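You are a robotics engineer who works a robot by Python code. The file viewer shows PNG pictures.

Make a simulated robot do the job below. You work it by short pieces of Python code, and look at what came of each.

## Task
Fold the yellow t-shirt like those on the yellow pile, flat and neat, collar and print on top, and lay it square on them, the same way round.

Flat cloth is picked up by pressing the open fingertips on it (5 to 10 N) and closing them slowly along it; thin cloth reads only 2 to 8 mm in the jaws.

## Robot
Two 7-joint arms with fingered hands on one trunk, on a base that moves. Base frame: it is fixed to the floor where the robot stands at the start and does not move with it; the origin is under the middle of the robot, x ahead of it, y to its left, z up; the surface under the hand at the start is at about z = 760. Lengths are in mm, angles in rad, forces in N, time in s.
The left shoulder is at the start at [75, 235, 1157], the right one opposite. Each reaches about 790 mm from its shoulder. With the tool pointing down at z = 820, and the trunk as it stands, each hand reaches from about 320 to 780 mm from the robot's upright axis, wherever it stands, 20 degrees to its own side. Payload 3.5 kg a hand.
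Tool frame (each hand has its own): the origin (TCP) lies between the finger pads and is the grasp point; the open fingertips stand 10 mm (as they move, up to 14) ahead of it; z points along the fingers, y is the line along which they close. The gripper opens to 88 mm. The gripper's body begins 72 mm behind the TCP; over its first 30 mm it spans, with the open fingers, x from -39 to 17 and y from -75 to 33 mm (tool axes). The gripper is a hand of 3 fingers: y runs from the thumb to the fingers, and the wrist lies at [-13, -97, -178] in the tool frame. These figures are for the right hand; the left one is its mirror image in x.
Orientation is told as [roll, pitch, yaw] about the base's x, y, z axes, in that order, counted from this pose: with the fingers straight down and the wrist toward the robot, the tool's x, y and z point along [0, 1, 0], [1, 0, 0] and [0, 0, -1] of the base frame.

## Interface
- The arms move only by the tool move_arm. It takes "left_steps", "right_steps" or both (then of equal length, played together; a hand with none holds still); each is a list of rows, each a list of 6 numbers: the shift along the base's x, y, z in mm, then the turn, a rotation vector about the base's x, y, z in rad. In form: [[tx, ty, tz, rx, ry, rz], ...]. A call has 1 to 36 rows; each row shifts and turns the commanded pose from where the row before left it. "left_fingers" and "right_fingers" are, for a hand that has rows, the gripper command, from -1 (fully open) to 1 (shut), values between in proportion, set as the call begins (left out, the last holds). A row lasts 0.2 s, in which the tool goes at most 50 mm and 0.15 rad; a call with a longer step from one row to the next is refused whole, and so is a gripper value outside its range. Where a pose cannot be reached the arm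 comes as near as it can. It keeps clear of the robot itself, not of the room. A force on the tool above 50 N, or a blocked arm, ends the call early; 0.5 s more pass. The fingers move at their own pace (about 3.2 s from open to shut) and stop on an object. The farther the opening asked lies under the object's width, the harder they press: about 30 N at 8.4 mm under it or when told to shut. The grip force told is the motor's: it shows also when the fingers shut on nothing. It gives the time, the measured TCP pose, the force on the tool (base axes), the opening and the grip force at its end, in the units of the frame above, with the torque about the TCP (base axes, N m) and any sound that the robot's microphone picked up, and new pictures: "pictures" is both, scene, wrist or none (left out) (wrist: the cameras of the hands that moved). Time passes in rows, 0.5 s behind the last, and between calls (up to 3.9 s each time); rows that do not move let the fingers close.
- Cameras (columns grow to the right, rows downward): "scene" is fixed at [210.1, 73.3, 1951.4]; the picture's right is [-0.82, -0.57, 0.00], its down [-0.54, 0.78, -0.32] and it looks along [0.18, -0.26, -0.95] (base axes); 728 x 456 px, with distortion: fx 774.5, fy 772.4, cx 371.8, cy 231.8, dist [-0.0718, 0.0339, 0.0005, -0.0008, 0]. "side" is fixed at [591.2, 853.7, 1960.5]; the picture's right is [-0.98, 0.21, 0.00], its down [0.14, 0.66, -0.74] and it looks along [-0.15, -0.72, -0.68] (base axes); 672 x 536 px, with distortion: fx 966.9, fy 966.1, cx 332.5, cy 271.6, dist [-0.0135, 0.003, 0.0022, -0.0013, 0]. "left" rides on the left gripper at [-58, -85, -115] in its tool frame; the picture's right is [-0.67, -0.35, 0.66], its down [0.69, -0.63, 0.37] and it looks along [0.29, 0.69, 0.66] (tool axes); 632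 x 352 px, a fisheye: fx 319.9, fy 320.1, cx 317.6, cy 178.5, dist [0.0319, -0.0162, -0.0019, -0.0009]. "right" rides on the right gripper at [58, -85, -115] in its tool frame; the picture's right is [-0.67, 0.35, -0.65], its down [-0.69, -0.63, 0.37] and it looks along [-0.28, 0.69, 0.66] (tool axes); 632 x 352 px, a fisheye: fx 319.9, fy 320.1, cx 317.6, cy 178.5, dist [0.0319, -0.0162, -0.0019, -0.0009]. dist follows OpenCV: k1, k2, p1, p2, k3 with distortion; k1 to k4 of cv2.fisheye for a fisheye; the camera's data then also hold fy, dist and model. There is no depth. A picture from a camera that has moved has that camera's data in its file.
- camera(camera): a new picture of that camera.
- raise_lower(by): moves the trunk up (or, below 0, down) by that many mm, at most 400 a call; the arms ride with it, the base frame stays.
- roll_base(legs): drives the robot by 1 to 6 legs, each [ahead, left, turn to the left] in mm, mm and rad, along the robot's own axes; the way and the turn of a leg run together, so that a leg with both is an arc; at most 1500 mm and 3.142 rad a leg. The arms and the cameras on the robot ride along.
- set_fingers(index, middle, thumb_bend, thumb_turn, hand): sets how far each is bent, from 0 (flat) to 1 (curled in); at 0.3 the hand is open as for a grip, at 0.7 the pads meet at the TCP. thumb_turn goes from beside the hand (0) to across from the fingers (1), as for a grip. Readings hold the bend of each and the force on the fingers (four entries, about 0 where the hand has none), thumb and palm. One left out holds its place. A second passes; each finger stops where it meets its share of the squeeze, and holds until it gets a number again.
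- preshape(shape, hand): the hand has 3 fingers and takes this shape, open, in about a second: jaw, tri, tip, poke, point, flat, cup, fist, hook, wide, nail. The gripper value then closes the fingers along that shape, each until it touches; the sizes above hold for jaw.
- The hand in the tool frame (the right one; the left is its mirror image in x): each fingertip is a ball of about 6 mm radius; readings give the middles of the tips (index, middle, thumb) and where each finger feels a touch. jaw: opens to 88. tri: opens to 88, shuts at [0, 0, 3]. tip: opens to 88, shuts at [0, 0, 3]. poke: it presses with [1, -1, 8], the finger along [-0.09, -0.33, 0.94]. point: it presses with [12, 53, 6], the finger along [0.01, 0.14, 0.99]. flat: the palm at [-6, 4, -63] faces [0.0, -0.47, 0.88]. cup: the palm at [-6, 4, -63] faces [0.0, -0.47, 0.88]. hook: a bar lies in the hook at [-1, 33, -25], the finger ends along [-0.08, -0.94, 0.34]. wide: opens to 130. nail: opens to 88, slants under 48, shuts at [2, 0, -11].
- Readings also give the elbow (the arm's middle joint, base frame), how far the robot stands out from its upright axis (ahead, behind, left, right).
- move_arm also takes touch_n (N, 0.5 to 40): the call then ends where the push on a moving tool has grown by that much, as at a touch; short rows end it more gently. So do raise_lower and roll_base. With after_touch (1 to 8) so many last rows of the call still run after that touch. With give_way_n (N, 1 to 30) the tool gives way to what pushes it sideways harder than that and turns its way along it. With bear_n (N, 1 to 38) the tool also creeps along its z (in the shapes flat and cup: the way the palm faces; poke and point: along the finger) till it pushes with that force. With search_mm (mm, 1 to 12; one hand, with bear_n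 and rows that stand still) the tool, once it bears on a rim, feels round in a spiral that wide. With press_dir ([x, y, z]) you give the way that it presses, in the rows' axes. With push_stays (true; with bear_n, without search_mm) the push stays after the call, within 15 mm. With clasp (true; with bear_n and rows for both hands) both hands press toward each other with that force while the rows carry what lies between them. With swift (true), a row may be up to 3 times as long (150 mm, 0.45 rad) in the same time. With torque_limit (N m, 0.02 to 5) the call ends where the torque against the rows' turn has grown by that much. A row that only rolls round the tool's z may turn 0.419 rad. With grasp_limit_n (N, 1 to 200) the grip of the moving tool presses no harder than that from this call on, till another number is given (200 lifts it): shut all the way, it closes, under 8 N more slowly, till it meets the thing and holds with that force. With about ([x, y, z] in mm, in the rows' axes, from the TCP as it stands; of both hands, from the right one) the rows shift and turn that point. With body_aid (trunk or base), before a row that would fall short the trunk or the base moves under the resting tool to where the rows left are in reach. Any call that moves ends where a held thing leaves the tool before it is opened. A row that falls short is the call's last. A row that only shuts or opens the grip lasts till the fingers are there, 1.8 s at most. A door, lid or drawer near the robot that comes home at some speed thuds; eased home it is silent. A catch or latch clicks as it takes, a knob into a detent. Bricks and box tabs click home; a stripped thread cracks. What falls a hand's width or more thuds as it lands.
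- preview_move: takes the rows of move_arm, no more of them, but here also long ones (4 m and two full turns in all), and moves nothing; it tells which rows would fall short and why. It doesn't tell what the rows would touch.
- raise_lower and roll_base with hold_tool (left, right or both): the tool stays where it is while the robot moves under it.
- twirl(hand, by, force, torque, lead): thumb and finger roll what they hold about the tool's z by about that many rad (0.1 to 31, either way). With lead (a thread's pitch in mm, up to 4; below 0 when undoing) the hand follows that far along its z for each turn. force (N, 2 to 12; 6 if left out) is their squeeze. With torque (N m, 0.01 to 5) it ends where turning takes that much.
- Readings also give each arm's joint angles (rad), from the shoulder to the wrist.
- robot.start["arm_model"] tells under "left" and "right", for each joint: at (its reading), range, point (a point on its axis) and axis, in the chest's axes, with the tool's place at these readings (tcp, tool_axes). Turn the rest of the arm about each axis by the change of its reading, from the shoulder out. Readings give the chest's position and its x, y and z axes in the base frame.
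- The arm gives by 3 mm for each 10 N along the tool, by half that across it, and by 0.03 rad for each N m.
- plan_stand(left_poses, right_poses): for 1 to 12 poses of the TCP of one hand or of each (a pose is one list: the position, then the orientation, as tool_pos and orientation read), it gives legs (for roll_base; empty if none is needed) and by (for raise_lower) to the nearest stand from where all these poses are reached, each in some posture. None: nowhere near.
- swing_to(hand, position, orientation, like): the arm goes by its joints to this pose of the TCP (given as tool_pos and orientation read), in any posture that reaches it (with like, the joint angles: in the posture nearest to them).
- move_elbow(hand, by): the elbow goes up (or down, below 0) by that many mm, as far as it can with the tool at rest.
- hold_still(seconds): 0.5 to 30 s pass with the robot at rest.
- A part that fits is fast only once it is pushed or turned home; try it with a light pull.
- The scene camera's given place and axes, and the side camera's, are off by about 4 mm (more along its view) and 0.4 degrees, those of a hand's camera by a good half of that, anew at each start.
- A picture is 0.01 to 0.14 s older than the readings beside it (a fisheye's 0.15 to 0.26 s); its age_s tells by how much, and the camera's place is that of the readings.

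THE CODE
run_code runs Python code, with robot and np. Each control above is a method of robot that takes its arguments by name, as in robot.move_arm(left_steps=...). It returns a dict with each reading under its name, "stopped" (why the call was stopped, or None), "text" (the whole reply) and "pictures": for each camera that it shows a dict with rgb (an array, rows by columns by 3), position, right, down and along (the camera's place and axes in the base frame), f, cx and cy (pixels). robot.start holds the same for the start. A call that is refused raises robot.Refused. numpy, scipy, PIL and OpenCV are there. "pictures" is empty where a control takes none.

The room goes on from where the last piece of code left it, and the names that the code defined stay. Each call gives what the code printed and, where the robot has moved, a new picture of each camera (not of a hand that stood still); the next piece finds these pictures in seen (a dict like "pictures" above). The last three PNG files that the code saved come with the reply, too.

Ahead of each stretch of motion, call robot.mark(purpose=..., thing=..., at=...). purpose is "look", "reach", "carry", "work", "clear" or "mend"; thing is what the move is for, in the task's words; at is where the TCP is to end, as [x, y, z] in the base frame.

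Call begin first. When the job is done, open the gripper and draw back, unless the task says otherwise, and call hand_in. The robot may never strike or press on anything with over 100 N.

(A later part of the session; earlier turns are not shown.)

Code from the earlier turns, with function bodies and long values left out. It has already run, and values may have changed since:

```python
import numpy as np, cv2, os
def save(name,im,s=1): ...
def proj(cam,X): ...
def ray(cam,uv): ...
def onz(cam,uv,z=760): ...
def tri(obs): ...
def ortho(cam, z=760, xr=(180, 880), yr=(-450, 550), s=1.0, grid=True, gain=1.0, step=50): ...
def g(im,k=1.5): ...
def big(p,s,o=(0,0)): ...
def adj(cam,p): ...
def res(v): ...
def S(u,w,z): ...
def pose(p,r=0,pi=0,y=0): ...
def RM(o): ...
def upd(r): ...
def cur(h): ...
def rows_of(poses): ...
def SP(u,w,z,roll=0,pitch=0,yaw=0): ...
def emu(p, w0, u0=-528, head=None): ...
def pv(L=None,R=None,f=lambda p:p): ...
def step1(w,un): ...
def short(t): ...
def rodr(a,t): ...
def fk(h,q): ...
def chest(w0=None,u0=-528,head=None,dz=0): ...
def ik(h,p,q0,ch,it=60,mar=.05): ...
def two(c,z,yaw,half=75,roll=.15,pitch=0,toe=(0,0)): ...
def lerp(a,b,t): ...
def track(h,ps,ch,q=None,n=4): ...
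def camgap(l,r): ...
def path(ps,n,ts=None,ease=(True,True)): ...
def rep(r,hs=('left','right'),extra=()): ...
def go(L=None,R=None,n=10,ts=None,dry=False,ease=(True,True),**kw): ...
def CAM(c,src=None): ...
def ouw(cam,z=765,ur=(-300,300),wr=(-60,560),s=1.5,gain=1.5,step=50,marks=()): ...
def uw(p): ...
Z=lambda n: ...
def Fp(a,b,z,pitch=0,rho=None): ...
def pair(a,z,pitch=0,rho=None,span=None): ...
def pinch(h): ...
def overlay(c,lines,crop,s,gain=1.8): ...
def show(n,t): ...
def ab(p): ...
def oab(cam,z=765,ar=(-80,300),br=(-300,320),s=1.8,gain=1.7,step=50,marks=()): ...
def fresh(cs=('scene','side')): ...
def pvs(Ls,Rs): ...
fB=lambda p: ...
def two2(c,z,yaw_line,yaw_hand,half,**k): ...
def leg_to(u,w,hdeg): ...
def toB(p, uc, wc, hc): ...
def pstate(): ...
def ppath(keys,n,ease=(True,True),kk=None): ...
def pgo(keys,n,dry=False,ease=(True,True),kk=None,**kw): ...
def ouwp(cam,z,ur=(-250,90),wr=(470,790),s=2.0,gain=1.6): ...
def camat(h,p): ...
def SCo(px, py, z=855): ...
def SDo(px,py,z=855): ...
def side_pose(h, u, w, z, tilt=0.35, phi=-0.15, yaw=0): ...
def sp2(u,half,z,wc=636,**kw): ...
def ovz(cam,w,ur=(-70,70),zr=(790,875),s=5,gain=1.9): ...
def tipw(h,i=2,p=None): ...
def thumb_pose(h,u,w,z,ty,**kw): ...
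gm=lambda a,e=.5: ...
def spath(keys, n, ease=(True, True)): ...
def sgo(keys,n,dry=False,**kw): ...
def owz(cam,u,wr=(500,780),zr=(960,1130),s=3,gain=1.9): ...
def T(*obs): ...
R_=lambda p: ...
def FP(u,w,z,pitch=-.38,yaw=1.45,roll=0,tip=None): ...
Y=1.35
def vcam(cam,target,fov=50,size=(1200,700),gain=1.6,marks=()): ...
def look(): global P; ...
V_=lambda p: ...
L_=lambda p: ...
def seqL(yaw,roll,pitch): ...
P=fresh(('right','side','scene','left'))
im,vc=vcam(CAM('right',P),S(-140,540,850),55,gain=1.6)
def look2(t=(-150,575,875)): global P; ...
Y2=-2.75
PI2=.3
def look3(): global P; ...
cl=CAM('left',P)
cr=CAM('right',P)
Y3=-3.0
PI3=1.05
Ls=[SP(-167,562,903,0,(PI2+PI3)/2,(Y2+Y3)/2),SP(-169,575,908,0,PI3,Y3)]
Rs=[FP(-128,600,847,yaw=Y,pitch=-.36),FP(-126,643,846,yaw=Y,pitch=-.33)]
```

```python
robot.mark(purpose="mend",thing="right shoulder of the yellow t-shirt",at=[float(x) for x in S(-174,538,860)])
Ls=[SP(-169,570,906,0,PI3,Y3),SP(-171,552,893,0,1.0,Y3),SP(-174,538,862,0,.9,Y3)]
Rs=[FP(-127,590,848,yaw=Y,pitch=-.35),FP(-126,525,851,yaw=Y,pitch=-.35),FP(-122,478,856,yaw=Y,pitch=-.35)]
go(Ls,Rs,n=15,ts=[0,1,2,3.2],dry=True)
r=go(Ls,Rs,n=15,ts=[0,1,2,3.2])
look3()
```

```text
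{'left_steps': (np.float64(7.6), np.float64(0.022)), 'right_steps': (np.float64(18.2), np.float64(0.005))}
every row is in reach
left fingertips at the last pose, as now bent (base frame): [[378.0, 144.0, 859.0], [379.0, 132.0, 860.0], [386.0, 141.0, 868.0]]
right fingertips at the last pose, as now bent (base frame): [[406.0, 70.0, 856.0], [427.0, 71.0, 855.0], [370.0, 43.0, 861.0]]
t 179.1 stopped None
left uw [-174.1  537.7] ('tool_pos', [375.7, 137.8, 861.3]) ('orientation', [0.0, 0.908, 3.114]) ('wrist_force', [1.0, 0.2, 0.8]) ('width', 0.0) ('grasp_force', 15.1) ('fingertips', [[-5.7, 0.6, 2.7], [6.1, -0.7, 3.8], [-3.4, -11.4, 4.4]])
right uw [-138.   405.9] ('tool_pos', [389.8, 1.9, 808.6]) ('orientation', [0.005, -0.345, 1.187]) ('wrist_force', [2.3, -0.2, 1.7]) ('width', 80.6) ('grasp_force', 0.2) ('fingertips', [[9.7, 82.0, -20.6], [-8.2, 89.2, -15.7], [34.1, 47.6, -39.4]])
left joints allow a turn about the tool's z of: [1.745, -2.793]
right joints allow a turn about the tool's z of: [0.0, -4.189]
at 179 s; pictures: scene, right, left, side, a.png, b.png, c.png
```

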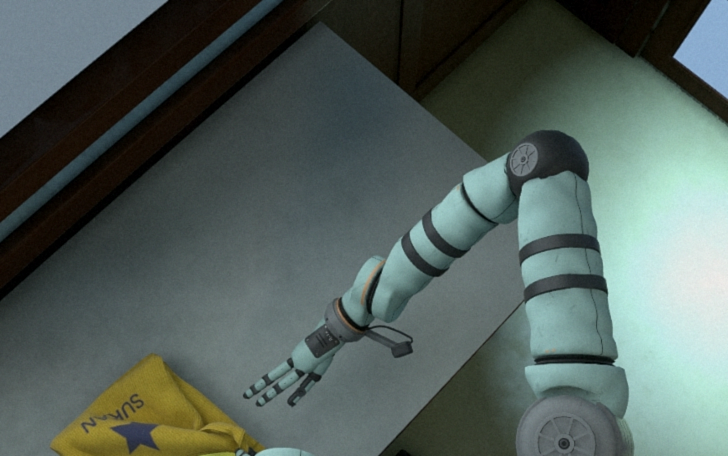

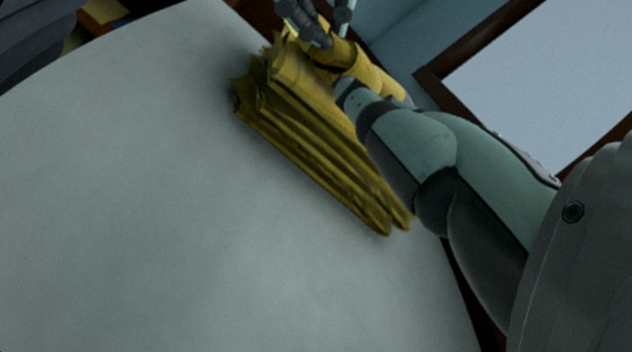

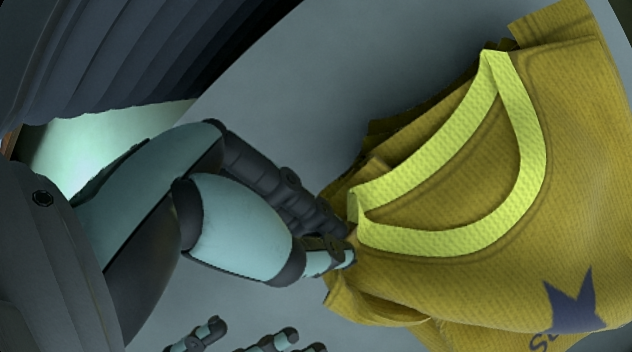

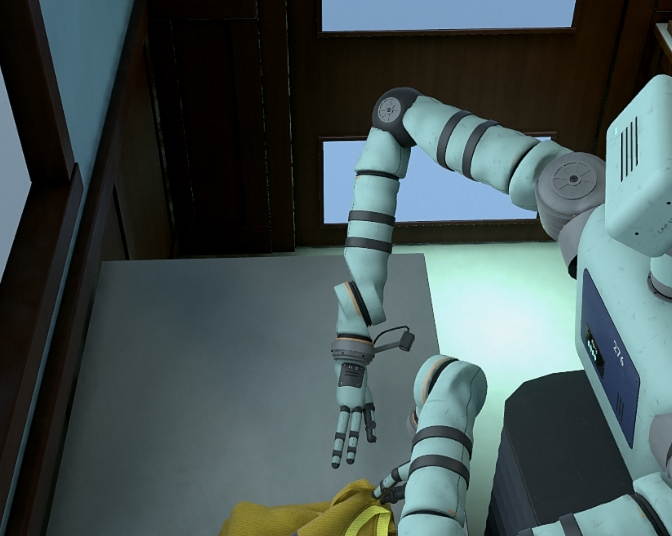

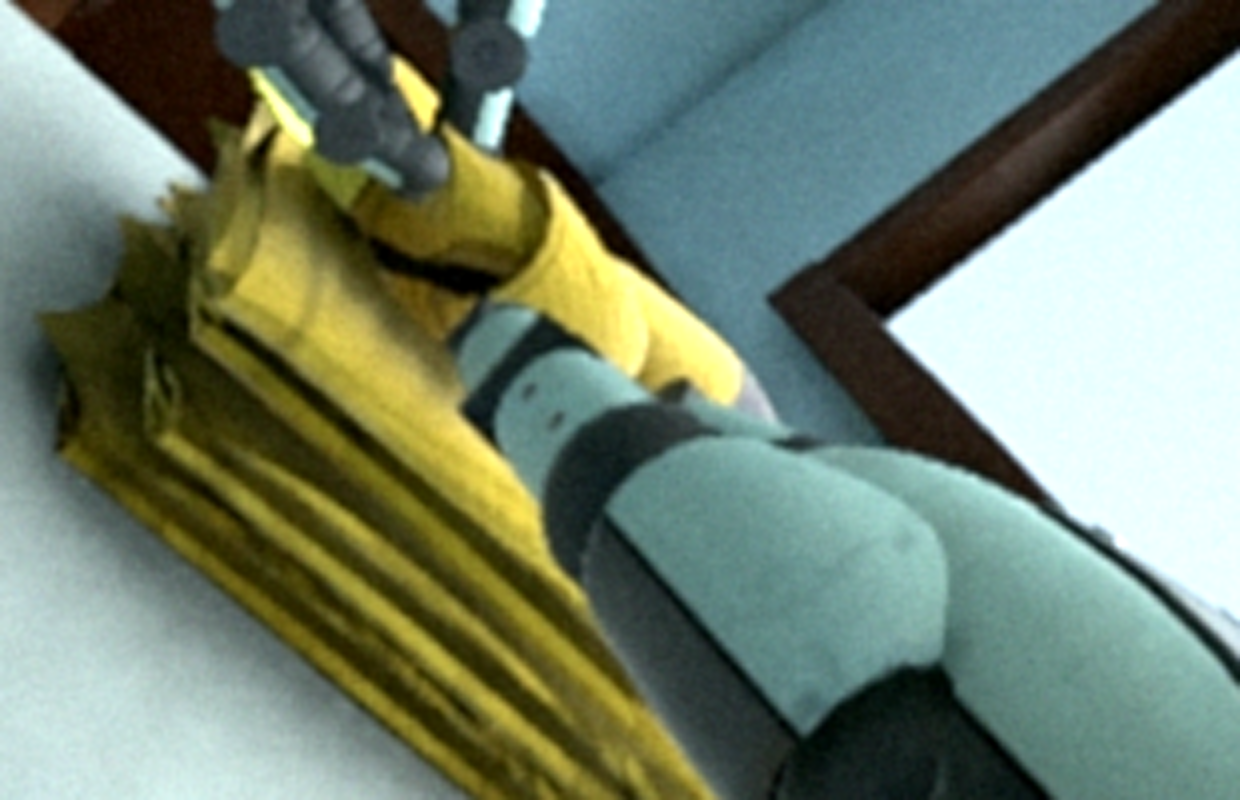

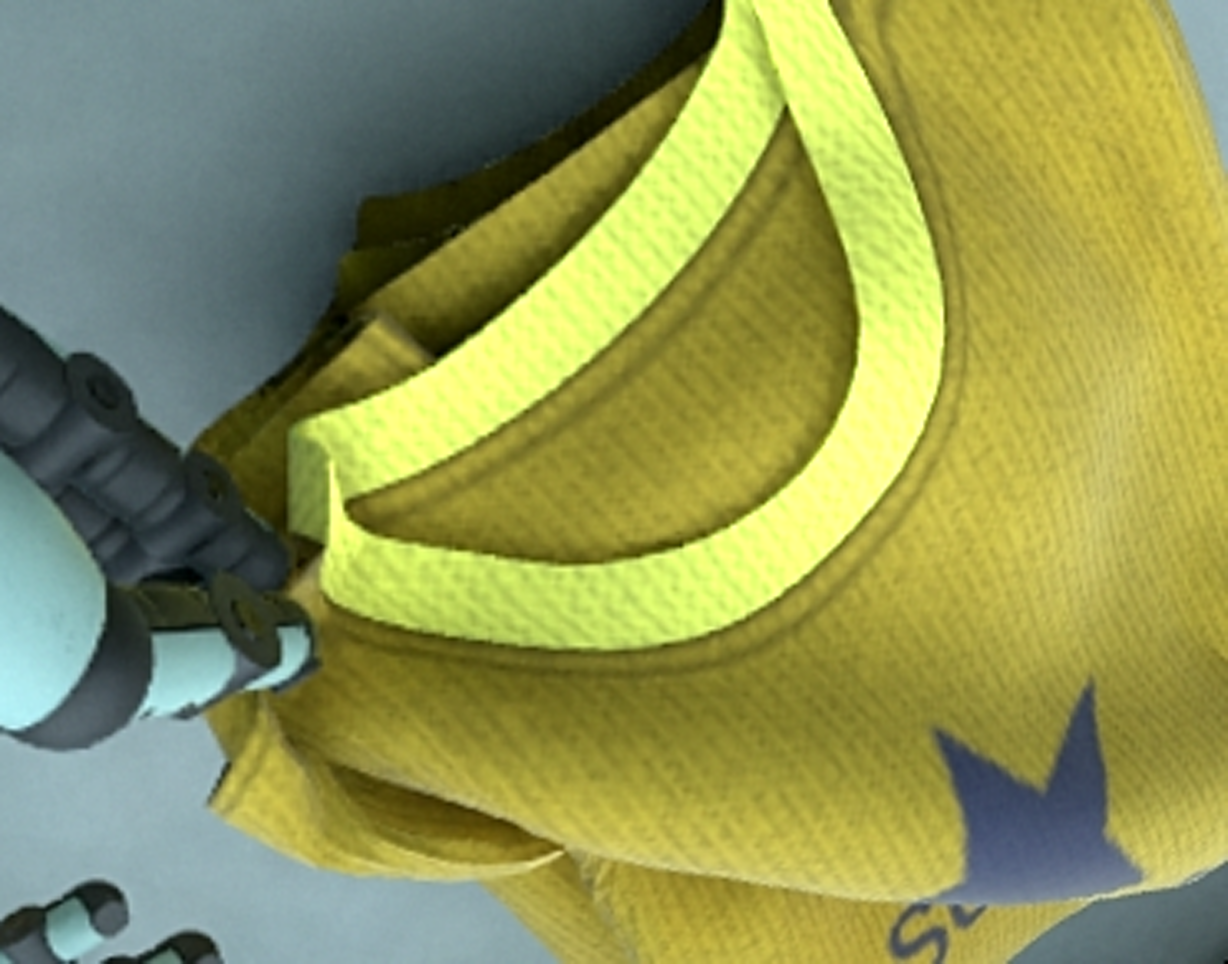

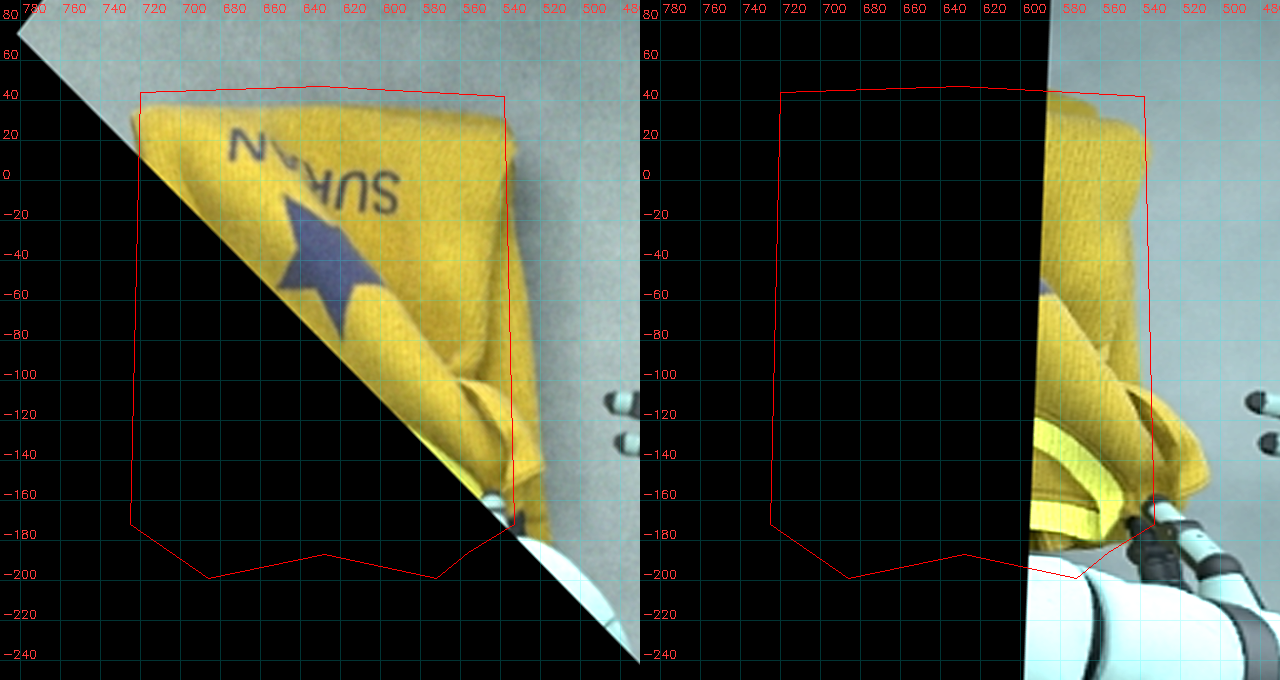

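```python
r=go([SP(-180,549,872,0,.85,Y3),SP(-190,563,866,0,.8,Y3)],None,n=8)
look3()
save('a.png',np.hstack([ouwp(CAM('left',P),852,gain=1.3),ouwp(CAM('scene',P),852)]))
```

```text
t 185.0 stopped None
left uw [-190.   563.6] ('tool_pos', [364.2, 166.0, 866.6]) ('orientation', [-0.01, 0.796, 3.117]) ('wrist_force', [-0.3, -0.4, 0.4]) ('width', 0.0) ('grasp_force', 15.3) ('fingertips', [[-5.7, 0.6, 2.7], [6.1, -0.7, 3.8], [-3.4, -11.4, 4.4]])
right uw [-138.  406.] ('tool_pos', [389.8, 2.0, 808.5]) ('orientation', [0.005, -0.345, 1.187]) ('wrist_force', [2.4, -0.1, 1.8]) ('width', 80.6) ('grasp_force', 0.1) ('fingertips', [[9.7, 82.0, -20.6], [-8.2, 89.2, -15.7], [34.1, 47.6, -39.4]])
left joints allow a turn about the tool's z of: [2.094, -2.793]
at 185 s; pictures: scene, left, side, b.png, c.png, a.png
```

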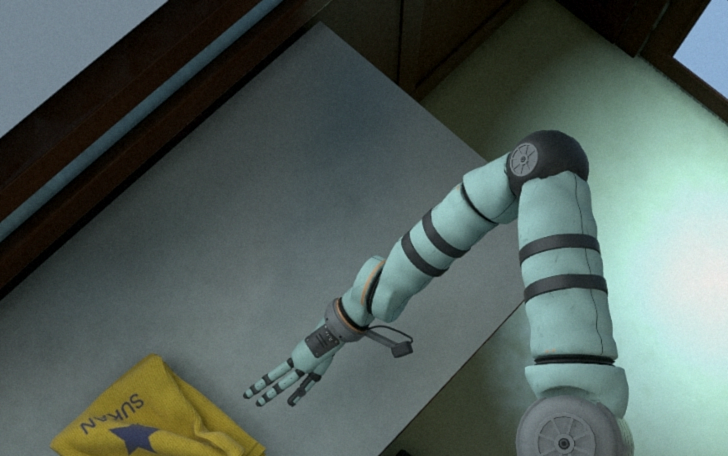

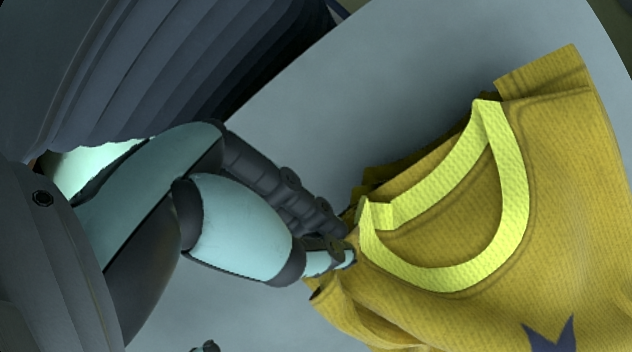

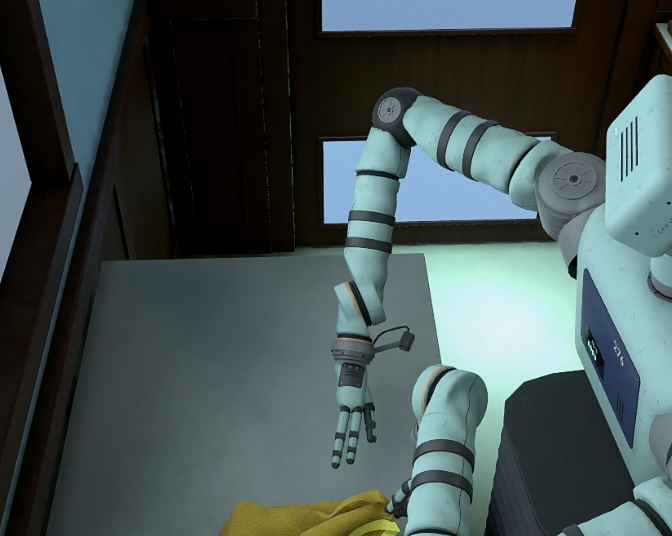

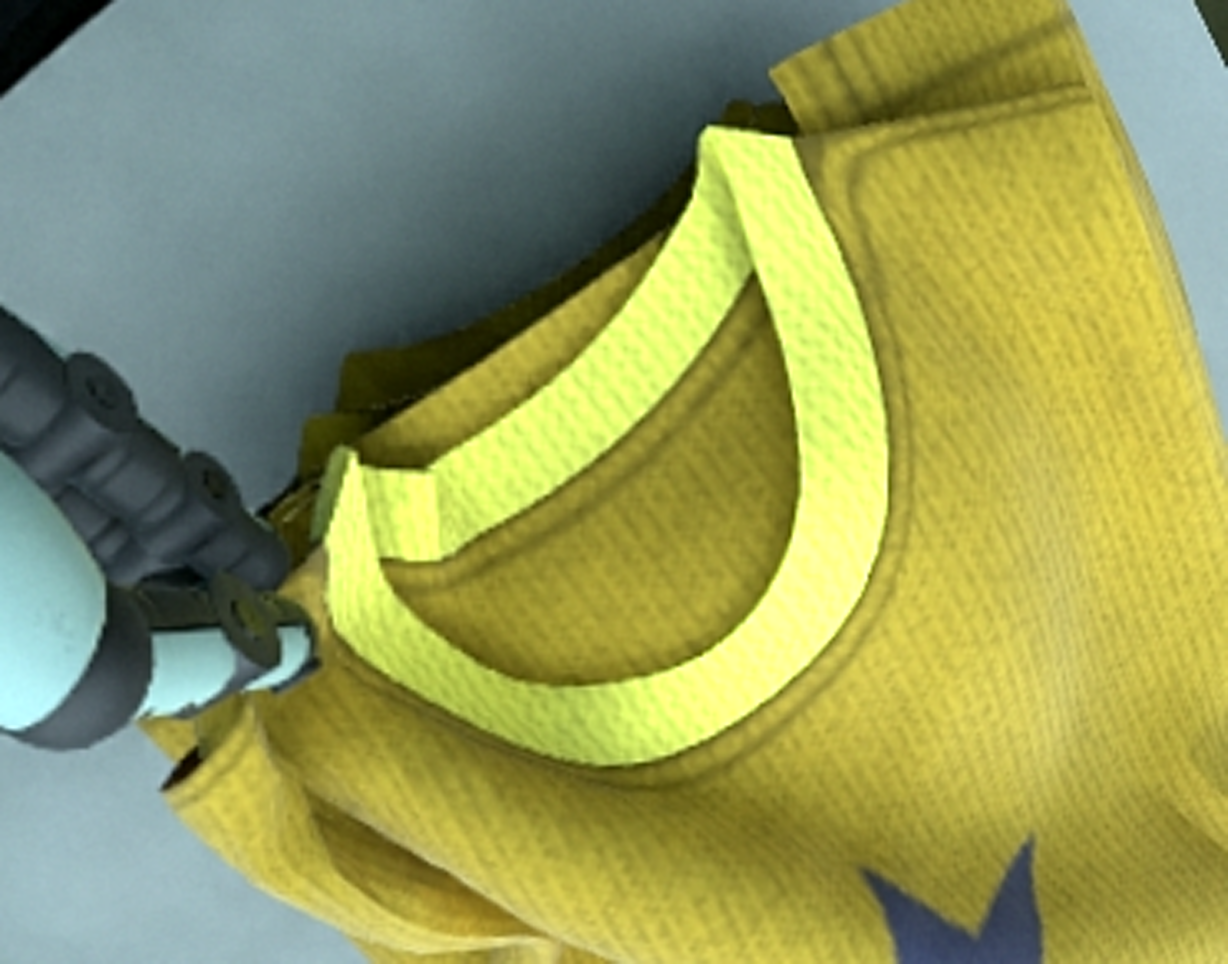

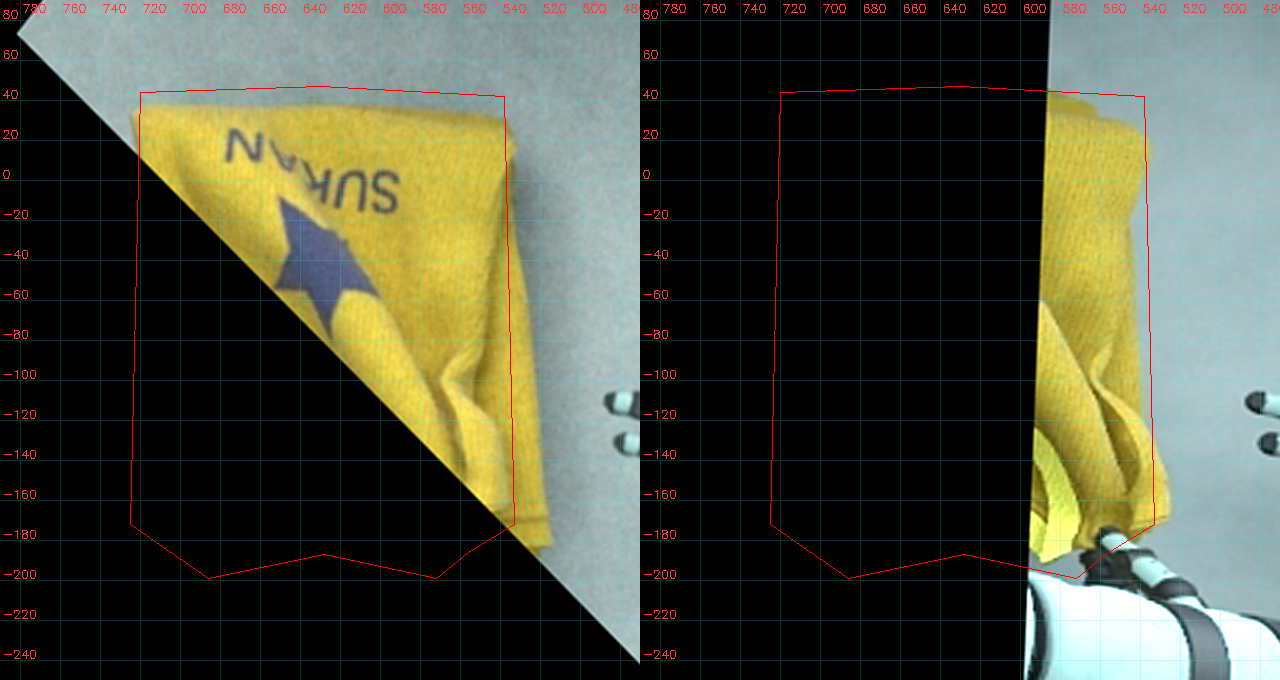

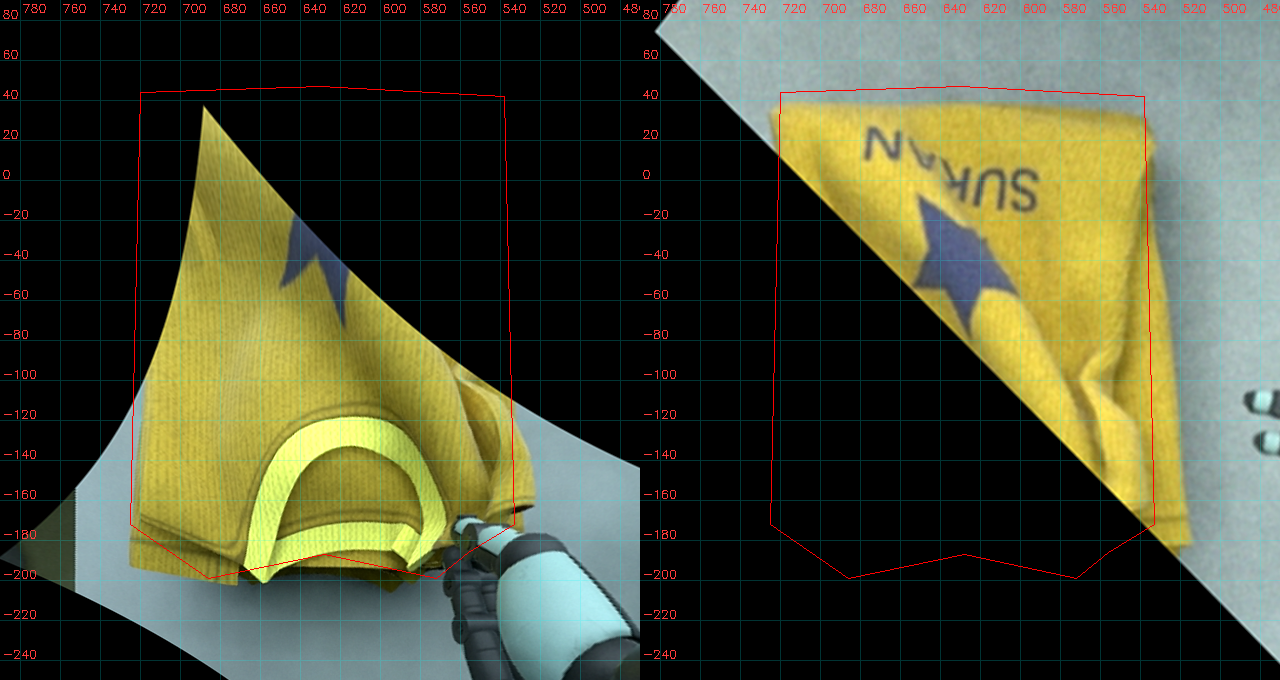

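```python
hL=SP(-165,700,960,0,0,-1.0)
Ls=[SP(-222,560,880,0,.8,Y3),SP(-215,610,935,0,.45,-2.3),hL]
go(Ls,None,n=19,dry=True)
robot.mark(purpose="mend",thing="left shoulder of the yellow t-shirt",at=[float(x) for x in hL[:3]])
rows=Z(3)+rows_of(path([cur('left')]+Ls,19))
r=robot.move_arm(left_steps=rows,left_fingers=0.6);rep(r)
P=fresh(('right','side','scene','left'))
save('a.png',np.hstack([ouwp(CAM('left',P),850,gain=1.3),ouwp(CAM('scene',P),850)]))
save('b.png',g(P['left']['rgb'],1.4),2)
im,vc=vcam(CAM('right',P),S(-110,580,845),55,gain=1.6);save('c.png',im)
```

```text
{'left_steps': (np.float64(19.5), np.float64(0.152))}
every row is in reach
left fingertips at the last pose, as now bent (base frame): [[406.0, 293.0, 957.0], [416.0, 300.0, 956.0], [404.0, 305.0, 956.0]]
Traceback (most recent call last):
  File "code105", line 6, in <module>
    r=robot.move_arm(left_steps=rows,left_fingers=0.6);rep(r)
Refused: row 13 steps farther than a row can; nothing moved
at 189 s; pictures: scene, side
```

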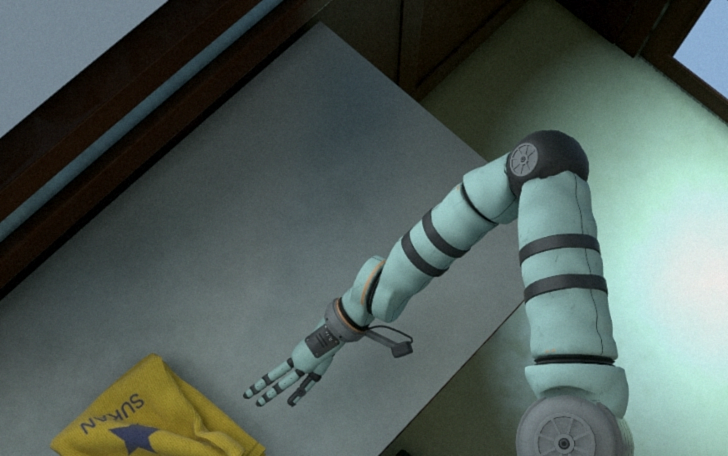

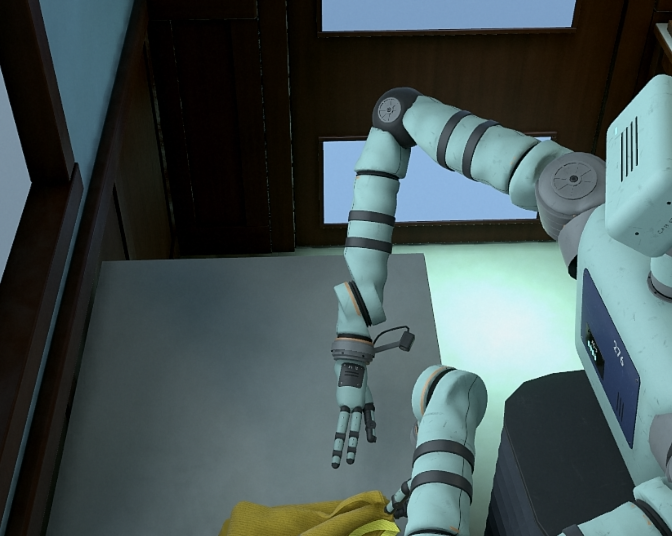

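```python
hL=SP(-160,715,960,0,0,-.35)
Ls=[SP(-222,560,880,0,.8,Y3),SP(-215,610,935,0,.45,-2.2),hL]
go(Ls,None,n=26,dry=True)
rows=Z(3)+rows_of(path([cur('left')]+Ls,26))
r=robot.move_arm(left_steps=rows,left_fingers=0.6);rep(r)
P=fresh(('right','side','scene','left'))
save('a.png',np.hstack([ouwp(CAM('left',P),850,gain=1.3),ouwp(CAM('scene',P),850)]))
save('b.png',g(P['left']['rgb'],1.4),2)
im,vc=vcam(CAM('right',P),S(-110,580,845),55,gain=1.6);save('c.png',im)
```

```text
{'left_steps': (np.float64(16.0), np.float64(0.142))}
every row is in reach
left fingertips at the last pose, as now bent (base frame): [[416.0, 304.0, 956.0], [420.0, 316.0, 955.0], [407.0, 313.0, 955.0]]
t 200.7 stopped None
left uw [-159.9  714.7] ('tool_pos', [418.6, 310.1, 959.5]) ('orientation', [0.0, 0.0, -0.517]) ('wrist_force', [2.7, -1.5, -0.2]) ('width', 19.0) ('grasp_force', 0.0)
right uw [-138.   406.7] ('tool_pos', [389.9, 2.7, 808.6]) ('orientation', [0.005, -0.345, 1.187]) ('wrist_force', [1.6, -0.5, 1.9]) ('width', 80.6) ('grasp_force', 0.0)
left joints allow a turn about the tool's z of: [2.269, -0.873]
at 201 s; pictures: scene, left, side, a.png, b.png, c.png
```

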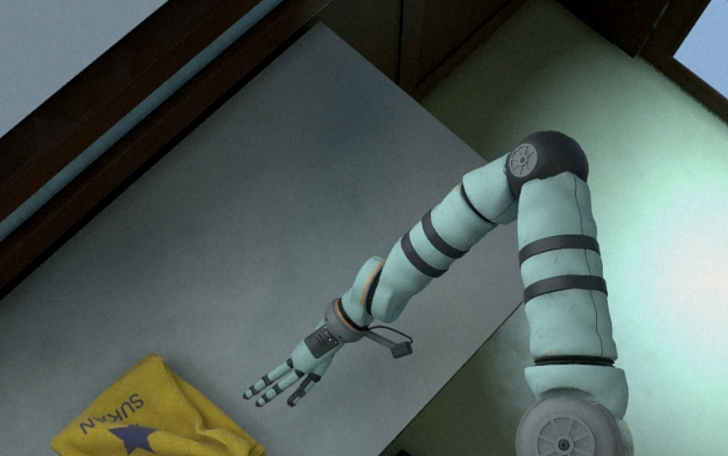

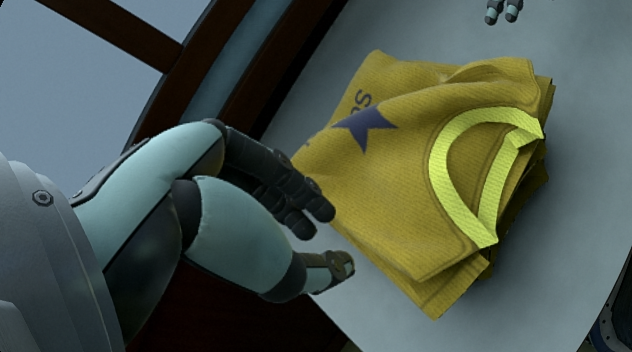

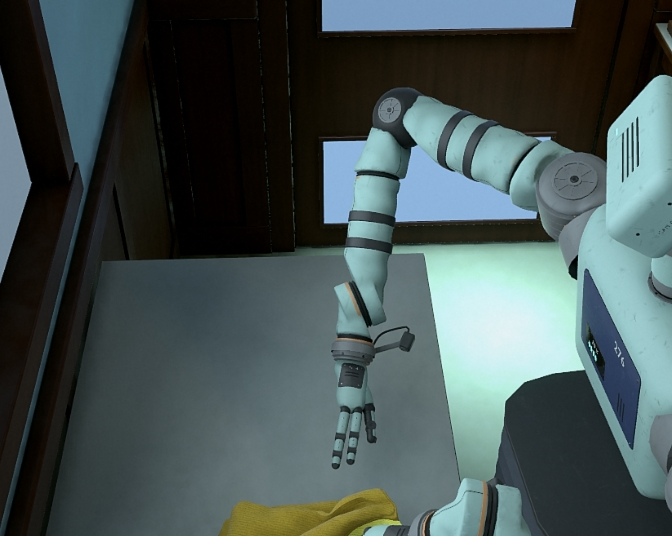

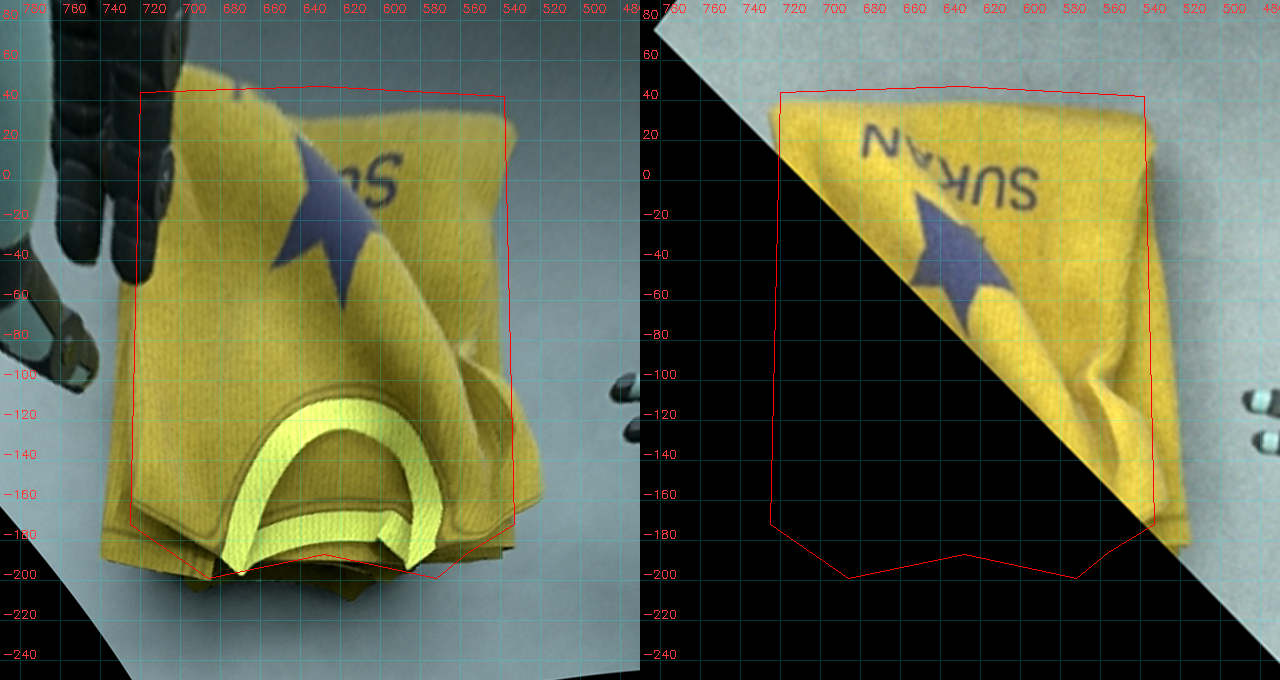

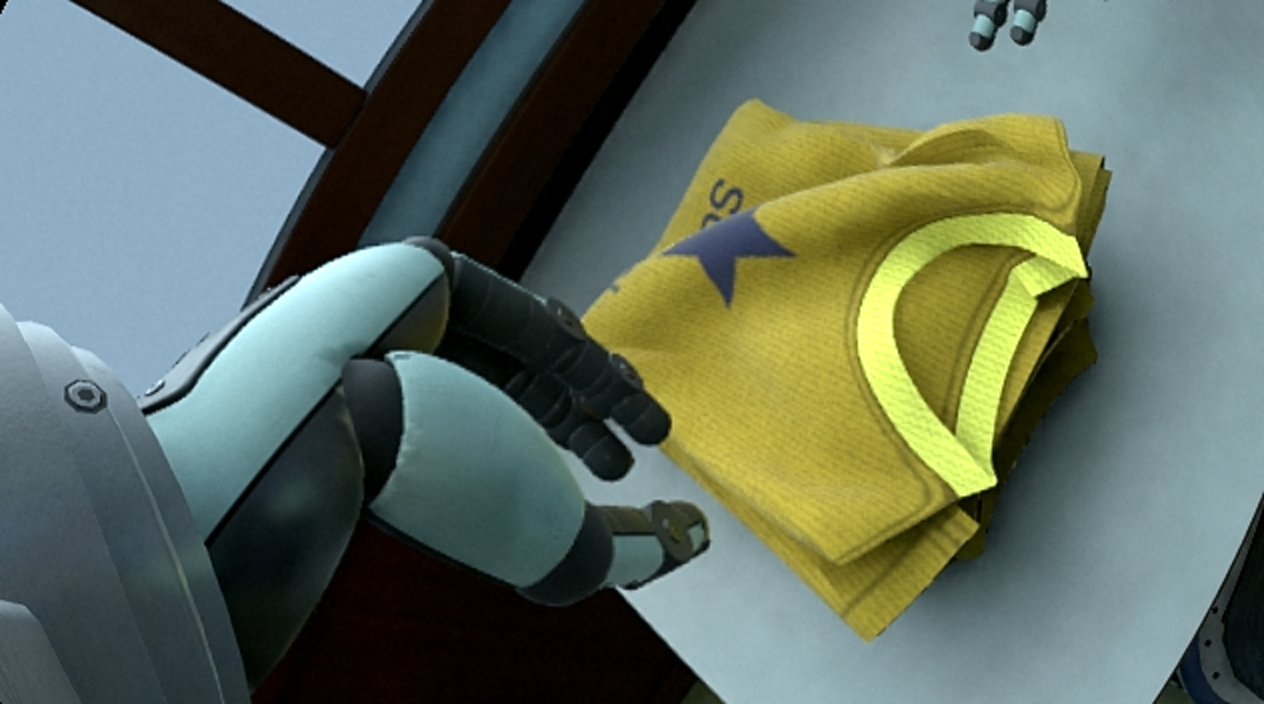

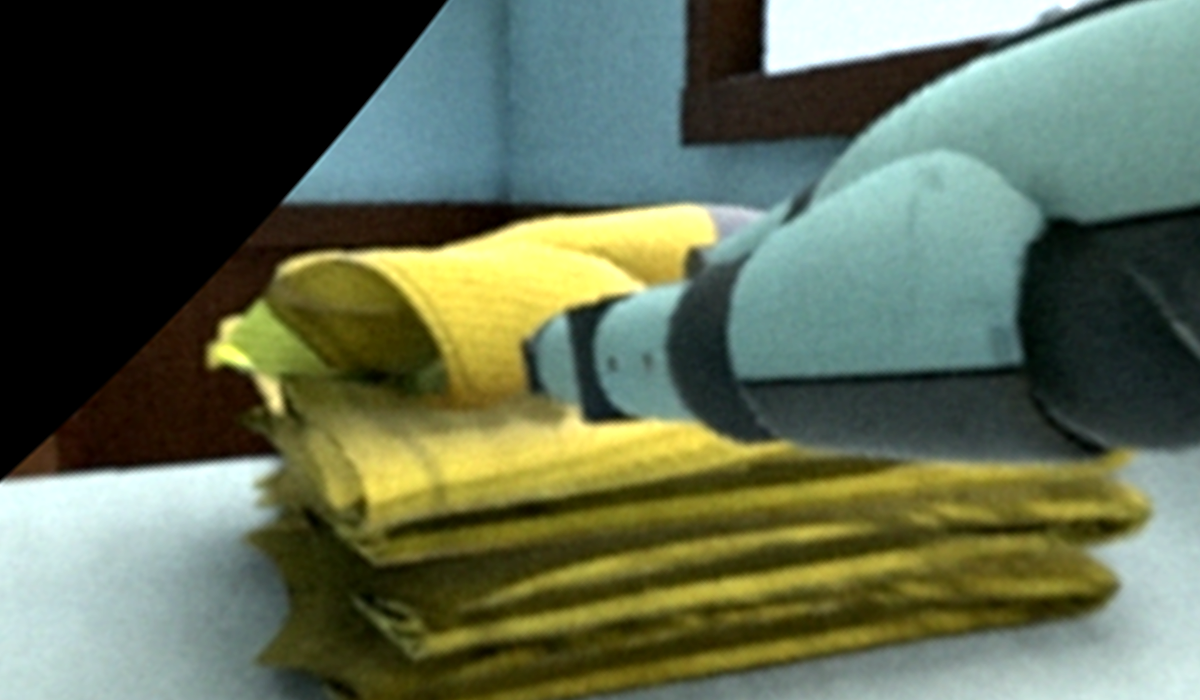

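```python
cl,cr,cs,cd=[CAM(c,P) for c in('left','right','scene','side')]
save('a.png',g(P['scene']['rgb'][345:456,40:280],1.6),5.5)
save('b.png',g(P['left']['rgb'][35:330,270:570],1.4),3.5)
save('c.png',g(P['side']['rgb'][470:536,200:420],1.4),6)
```

```text
at 201 s; pictures: a.png, b.png, c.png
```

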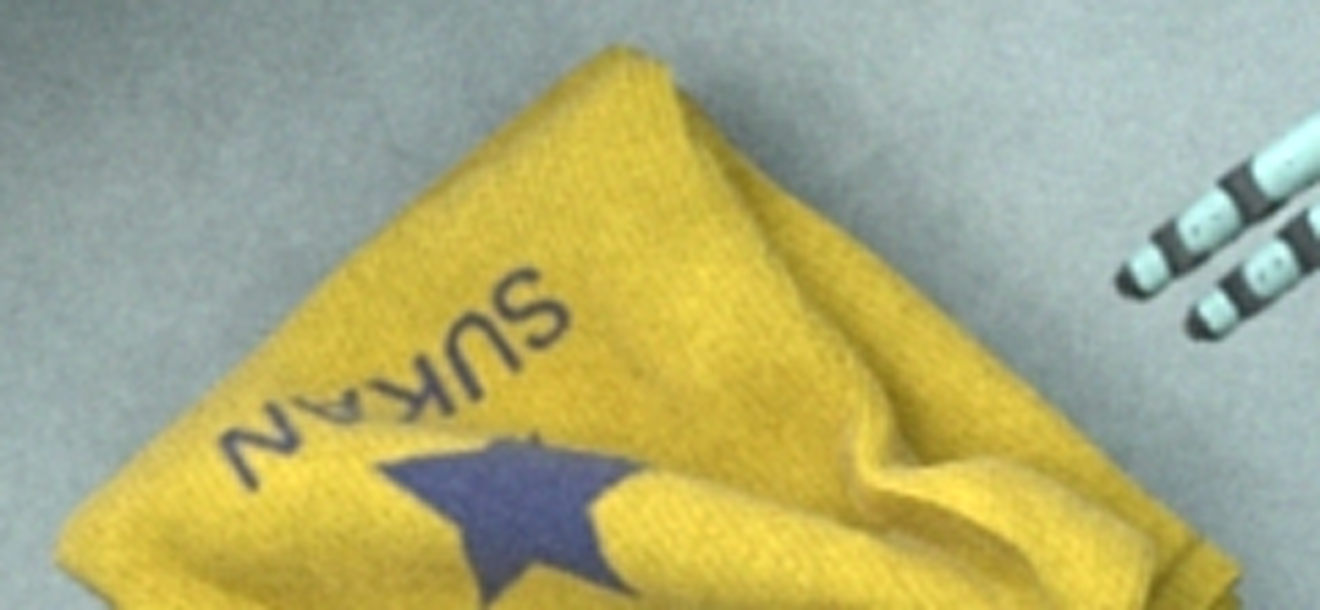

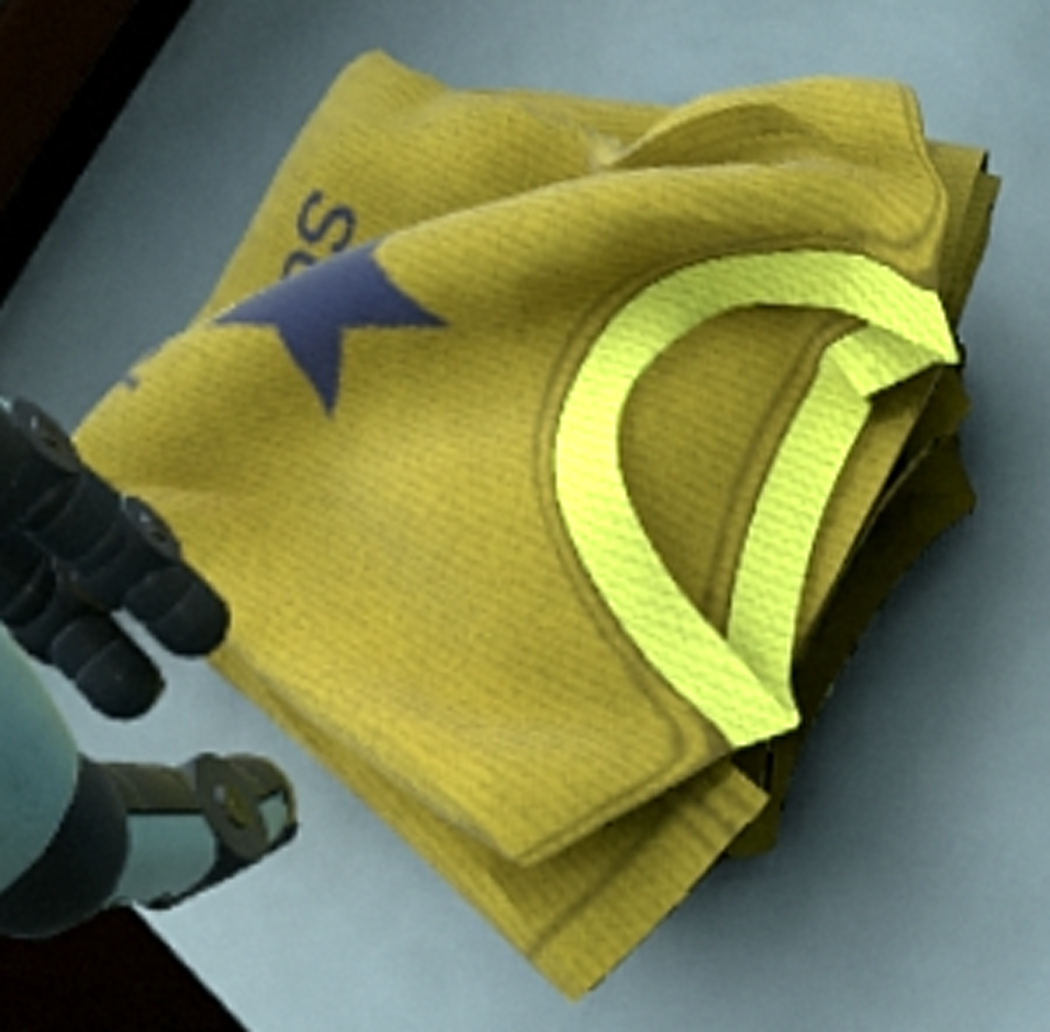

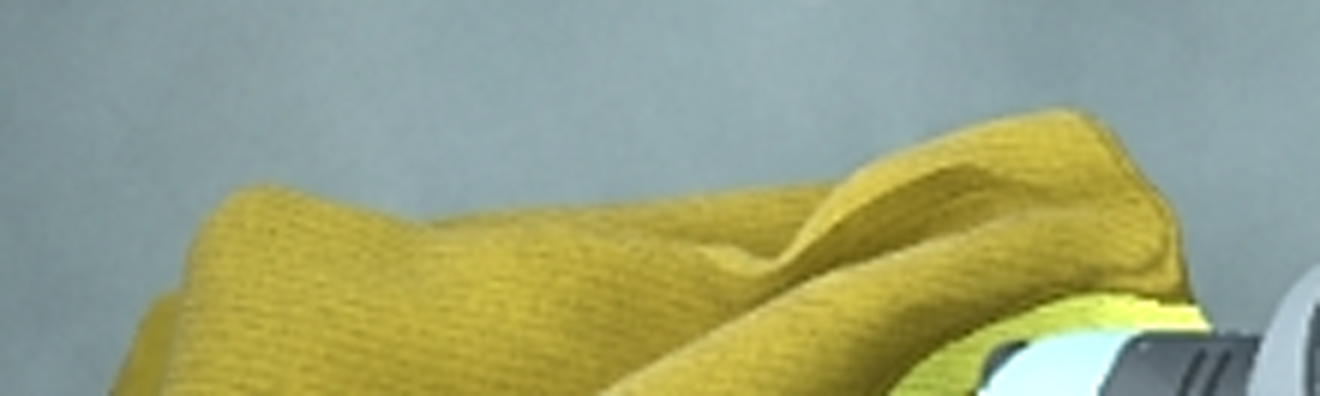

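```python
Sx=lambda p:(cs,big(p,5.5,(40,345)));Lx=lambda p:(cl,big(p,3.5,(270,35)));Dx=lambda p:(cd,big(p,6,(200,470)))
print('star far-left tip',T(Sx((375,467)),Lx((217,321))))
print('star left arm',T(Sx((485,607)),Lx((330,417))))
print('star near tip',T(Sx((638,595)),Lx((449,323))))
print('star right arm',T(Sx((640,468)),Lx((378,245))))
print('S',T(Sx((535,270)),Lx((320,192))))
print('N',T(Sx((255,490)),Lx((135,385))))
print('fold corner R',T(Sx((640,52)),Lx((378,52)),Dx((255,186))))
print('kink',T(Sx((868,470)),Lx((608,160)),Dx((765,268))))
print('R shoulder top',T(Sx((1150,545)),Lx((905,88)),Dx((1085,115))))
for n,p in (('L shoulder',(520,862)),('L hem',(580,998)),('L hem flap inner',(768,798)),('L collar tip',(798,722)),('L collar base',(735,747)),('R collar tip',(958,360))):
    print(n,[ (z,uw(onz(*Lx(p),z)[0]).round(0)) for z in (830,840,850)])
```

```text
star far-left tip (array([-14.4, 647.4]), np.float64(878.2), [0.0, 0.0])
star left arm (array([-54.1, 655. ]), np.float64(859.2), [1.5, 1.5])
star near tip (array([-81.8, 623.6]), np.float64(868.8), [0.6, 0.6])
star right arm (array([-56.9, 606.9]), np.float64(874.7), [6.5, 6.5])
S (array([  1.2, 591.3]), np.float64(856.2), [1.0, 1.0])
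N (array([  3.1, 673.3]), np.float64(877.9), [0.9, 0.9])
fold corner R (array([ 19.4, 534.3]), np.float64(853.7), [4.9, 1.9, 3.5])
kink (array([-97.1, 564.8]), np.float64(861.5), [2.3, 2.4, 0.2])
R shoulder top (array([-165.6,  528. ]), np.float64(862.8), [3.3, 2.4, 4.5])
L shoulder [(830, array([-152.,  727.])), (840, array([-156.,  725.])), (850, array([-161.,  724.]))]
L hem [(830, array([-183.,  743.])), (840, array([-186.,  741.])), (850, array([-189.,  739.]))]
L hem flap inner [(830, array([-195.,  685.])), (840, array([-197.,  685.])), (850, array([-200.,  685.]))]
L collar tip [(830, array([-192.,  668.])), (840, array([-195.,  668.])), (850, array([-197.,  669.]))]
L collar base [(830, array([-182.,  679.])), (840, array([-185.,  679.])), (850, array([-188.,  680.]))]
R collar tip [(830, array([-189.,  577.])), (840, array([-192.,  582.])), (850, array([-195.,  586.]))]
at 201 s; pictures: none, as the robot has not moved
```

```python
cR=cur('right');cL=cur('left')
for yw,pi in ((-.57,-.6),(-.57,-.45),(-.8,-.6),(-.8,-.8),(-1.0,-.6),(-1.0,-.8)):
    Ls=[SP(-185,712,880,0,pi,yw),SP(-168,699,851,0,pi,yw),SP(-175,728,856,0,pi,yw)]
    print(yw,pi,pvs(Ls,[cR]*3))
for yw,pi in ((1.57,-1.0),(1.4,-1.0),(1.57,-.8),(1.4,-1.2)):
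    Rs=[SP(0,480,870,0,pi,yw),SP(10,550,855,0,pi,yw),SP(40,550,858,0,pi,yw)]
    print(yw,pi,pvs([cL]*3,Rs))
```

```text
-0.57 -0.6 left: row 1 (row 1: joint 4 at its end; short by 64.0 mm and 0.489 rad; another posture of the 
-0.57 -0.45 every row is in reach
-0.8 -0.6 every row is in reach
-0.8 -0.8 every row is in reach
-1.0 -0.6 every row is in reach
-1.0 -0.8 every row is in reach
1.57 -1.0 every row is in reach
1.4 -1.0 every row is in reach
1.57 -0.8 every row is in reach
1.4 -1.2 every row is in reach
at 201 s; pictures: scene, side
```

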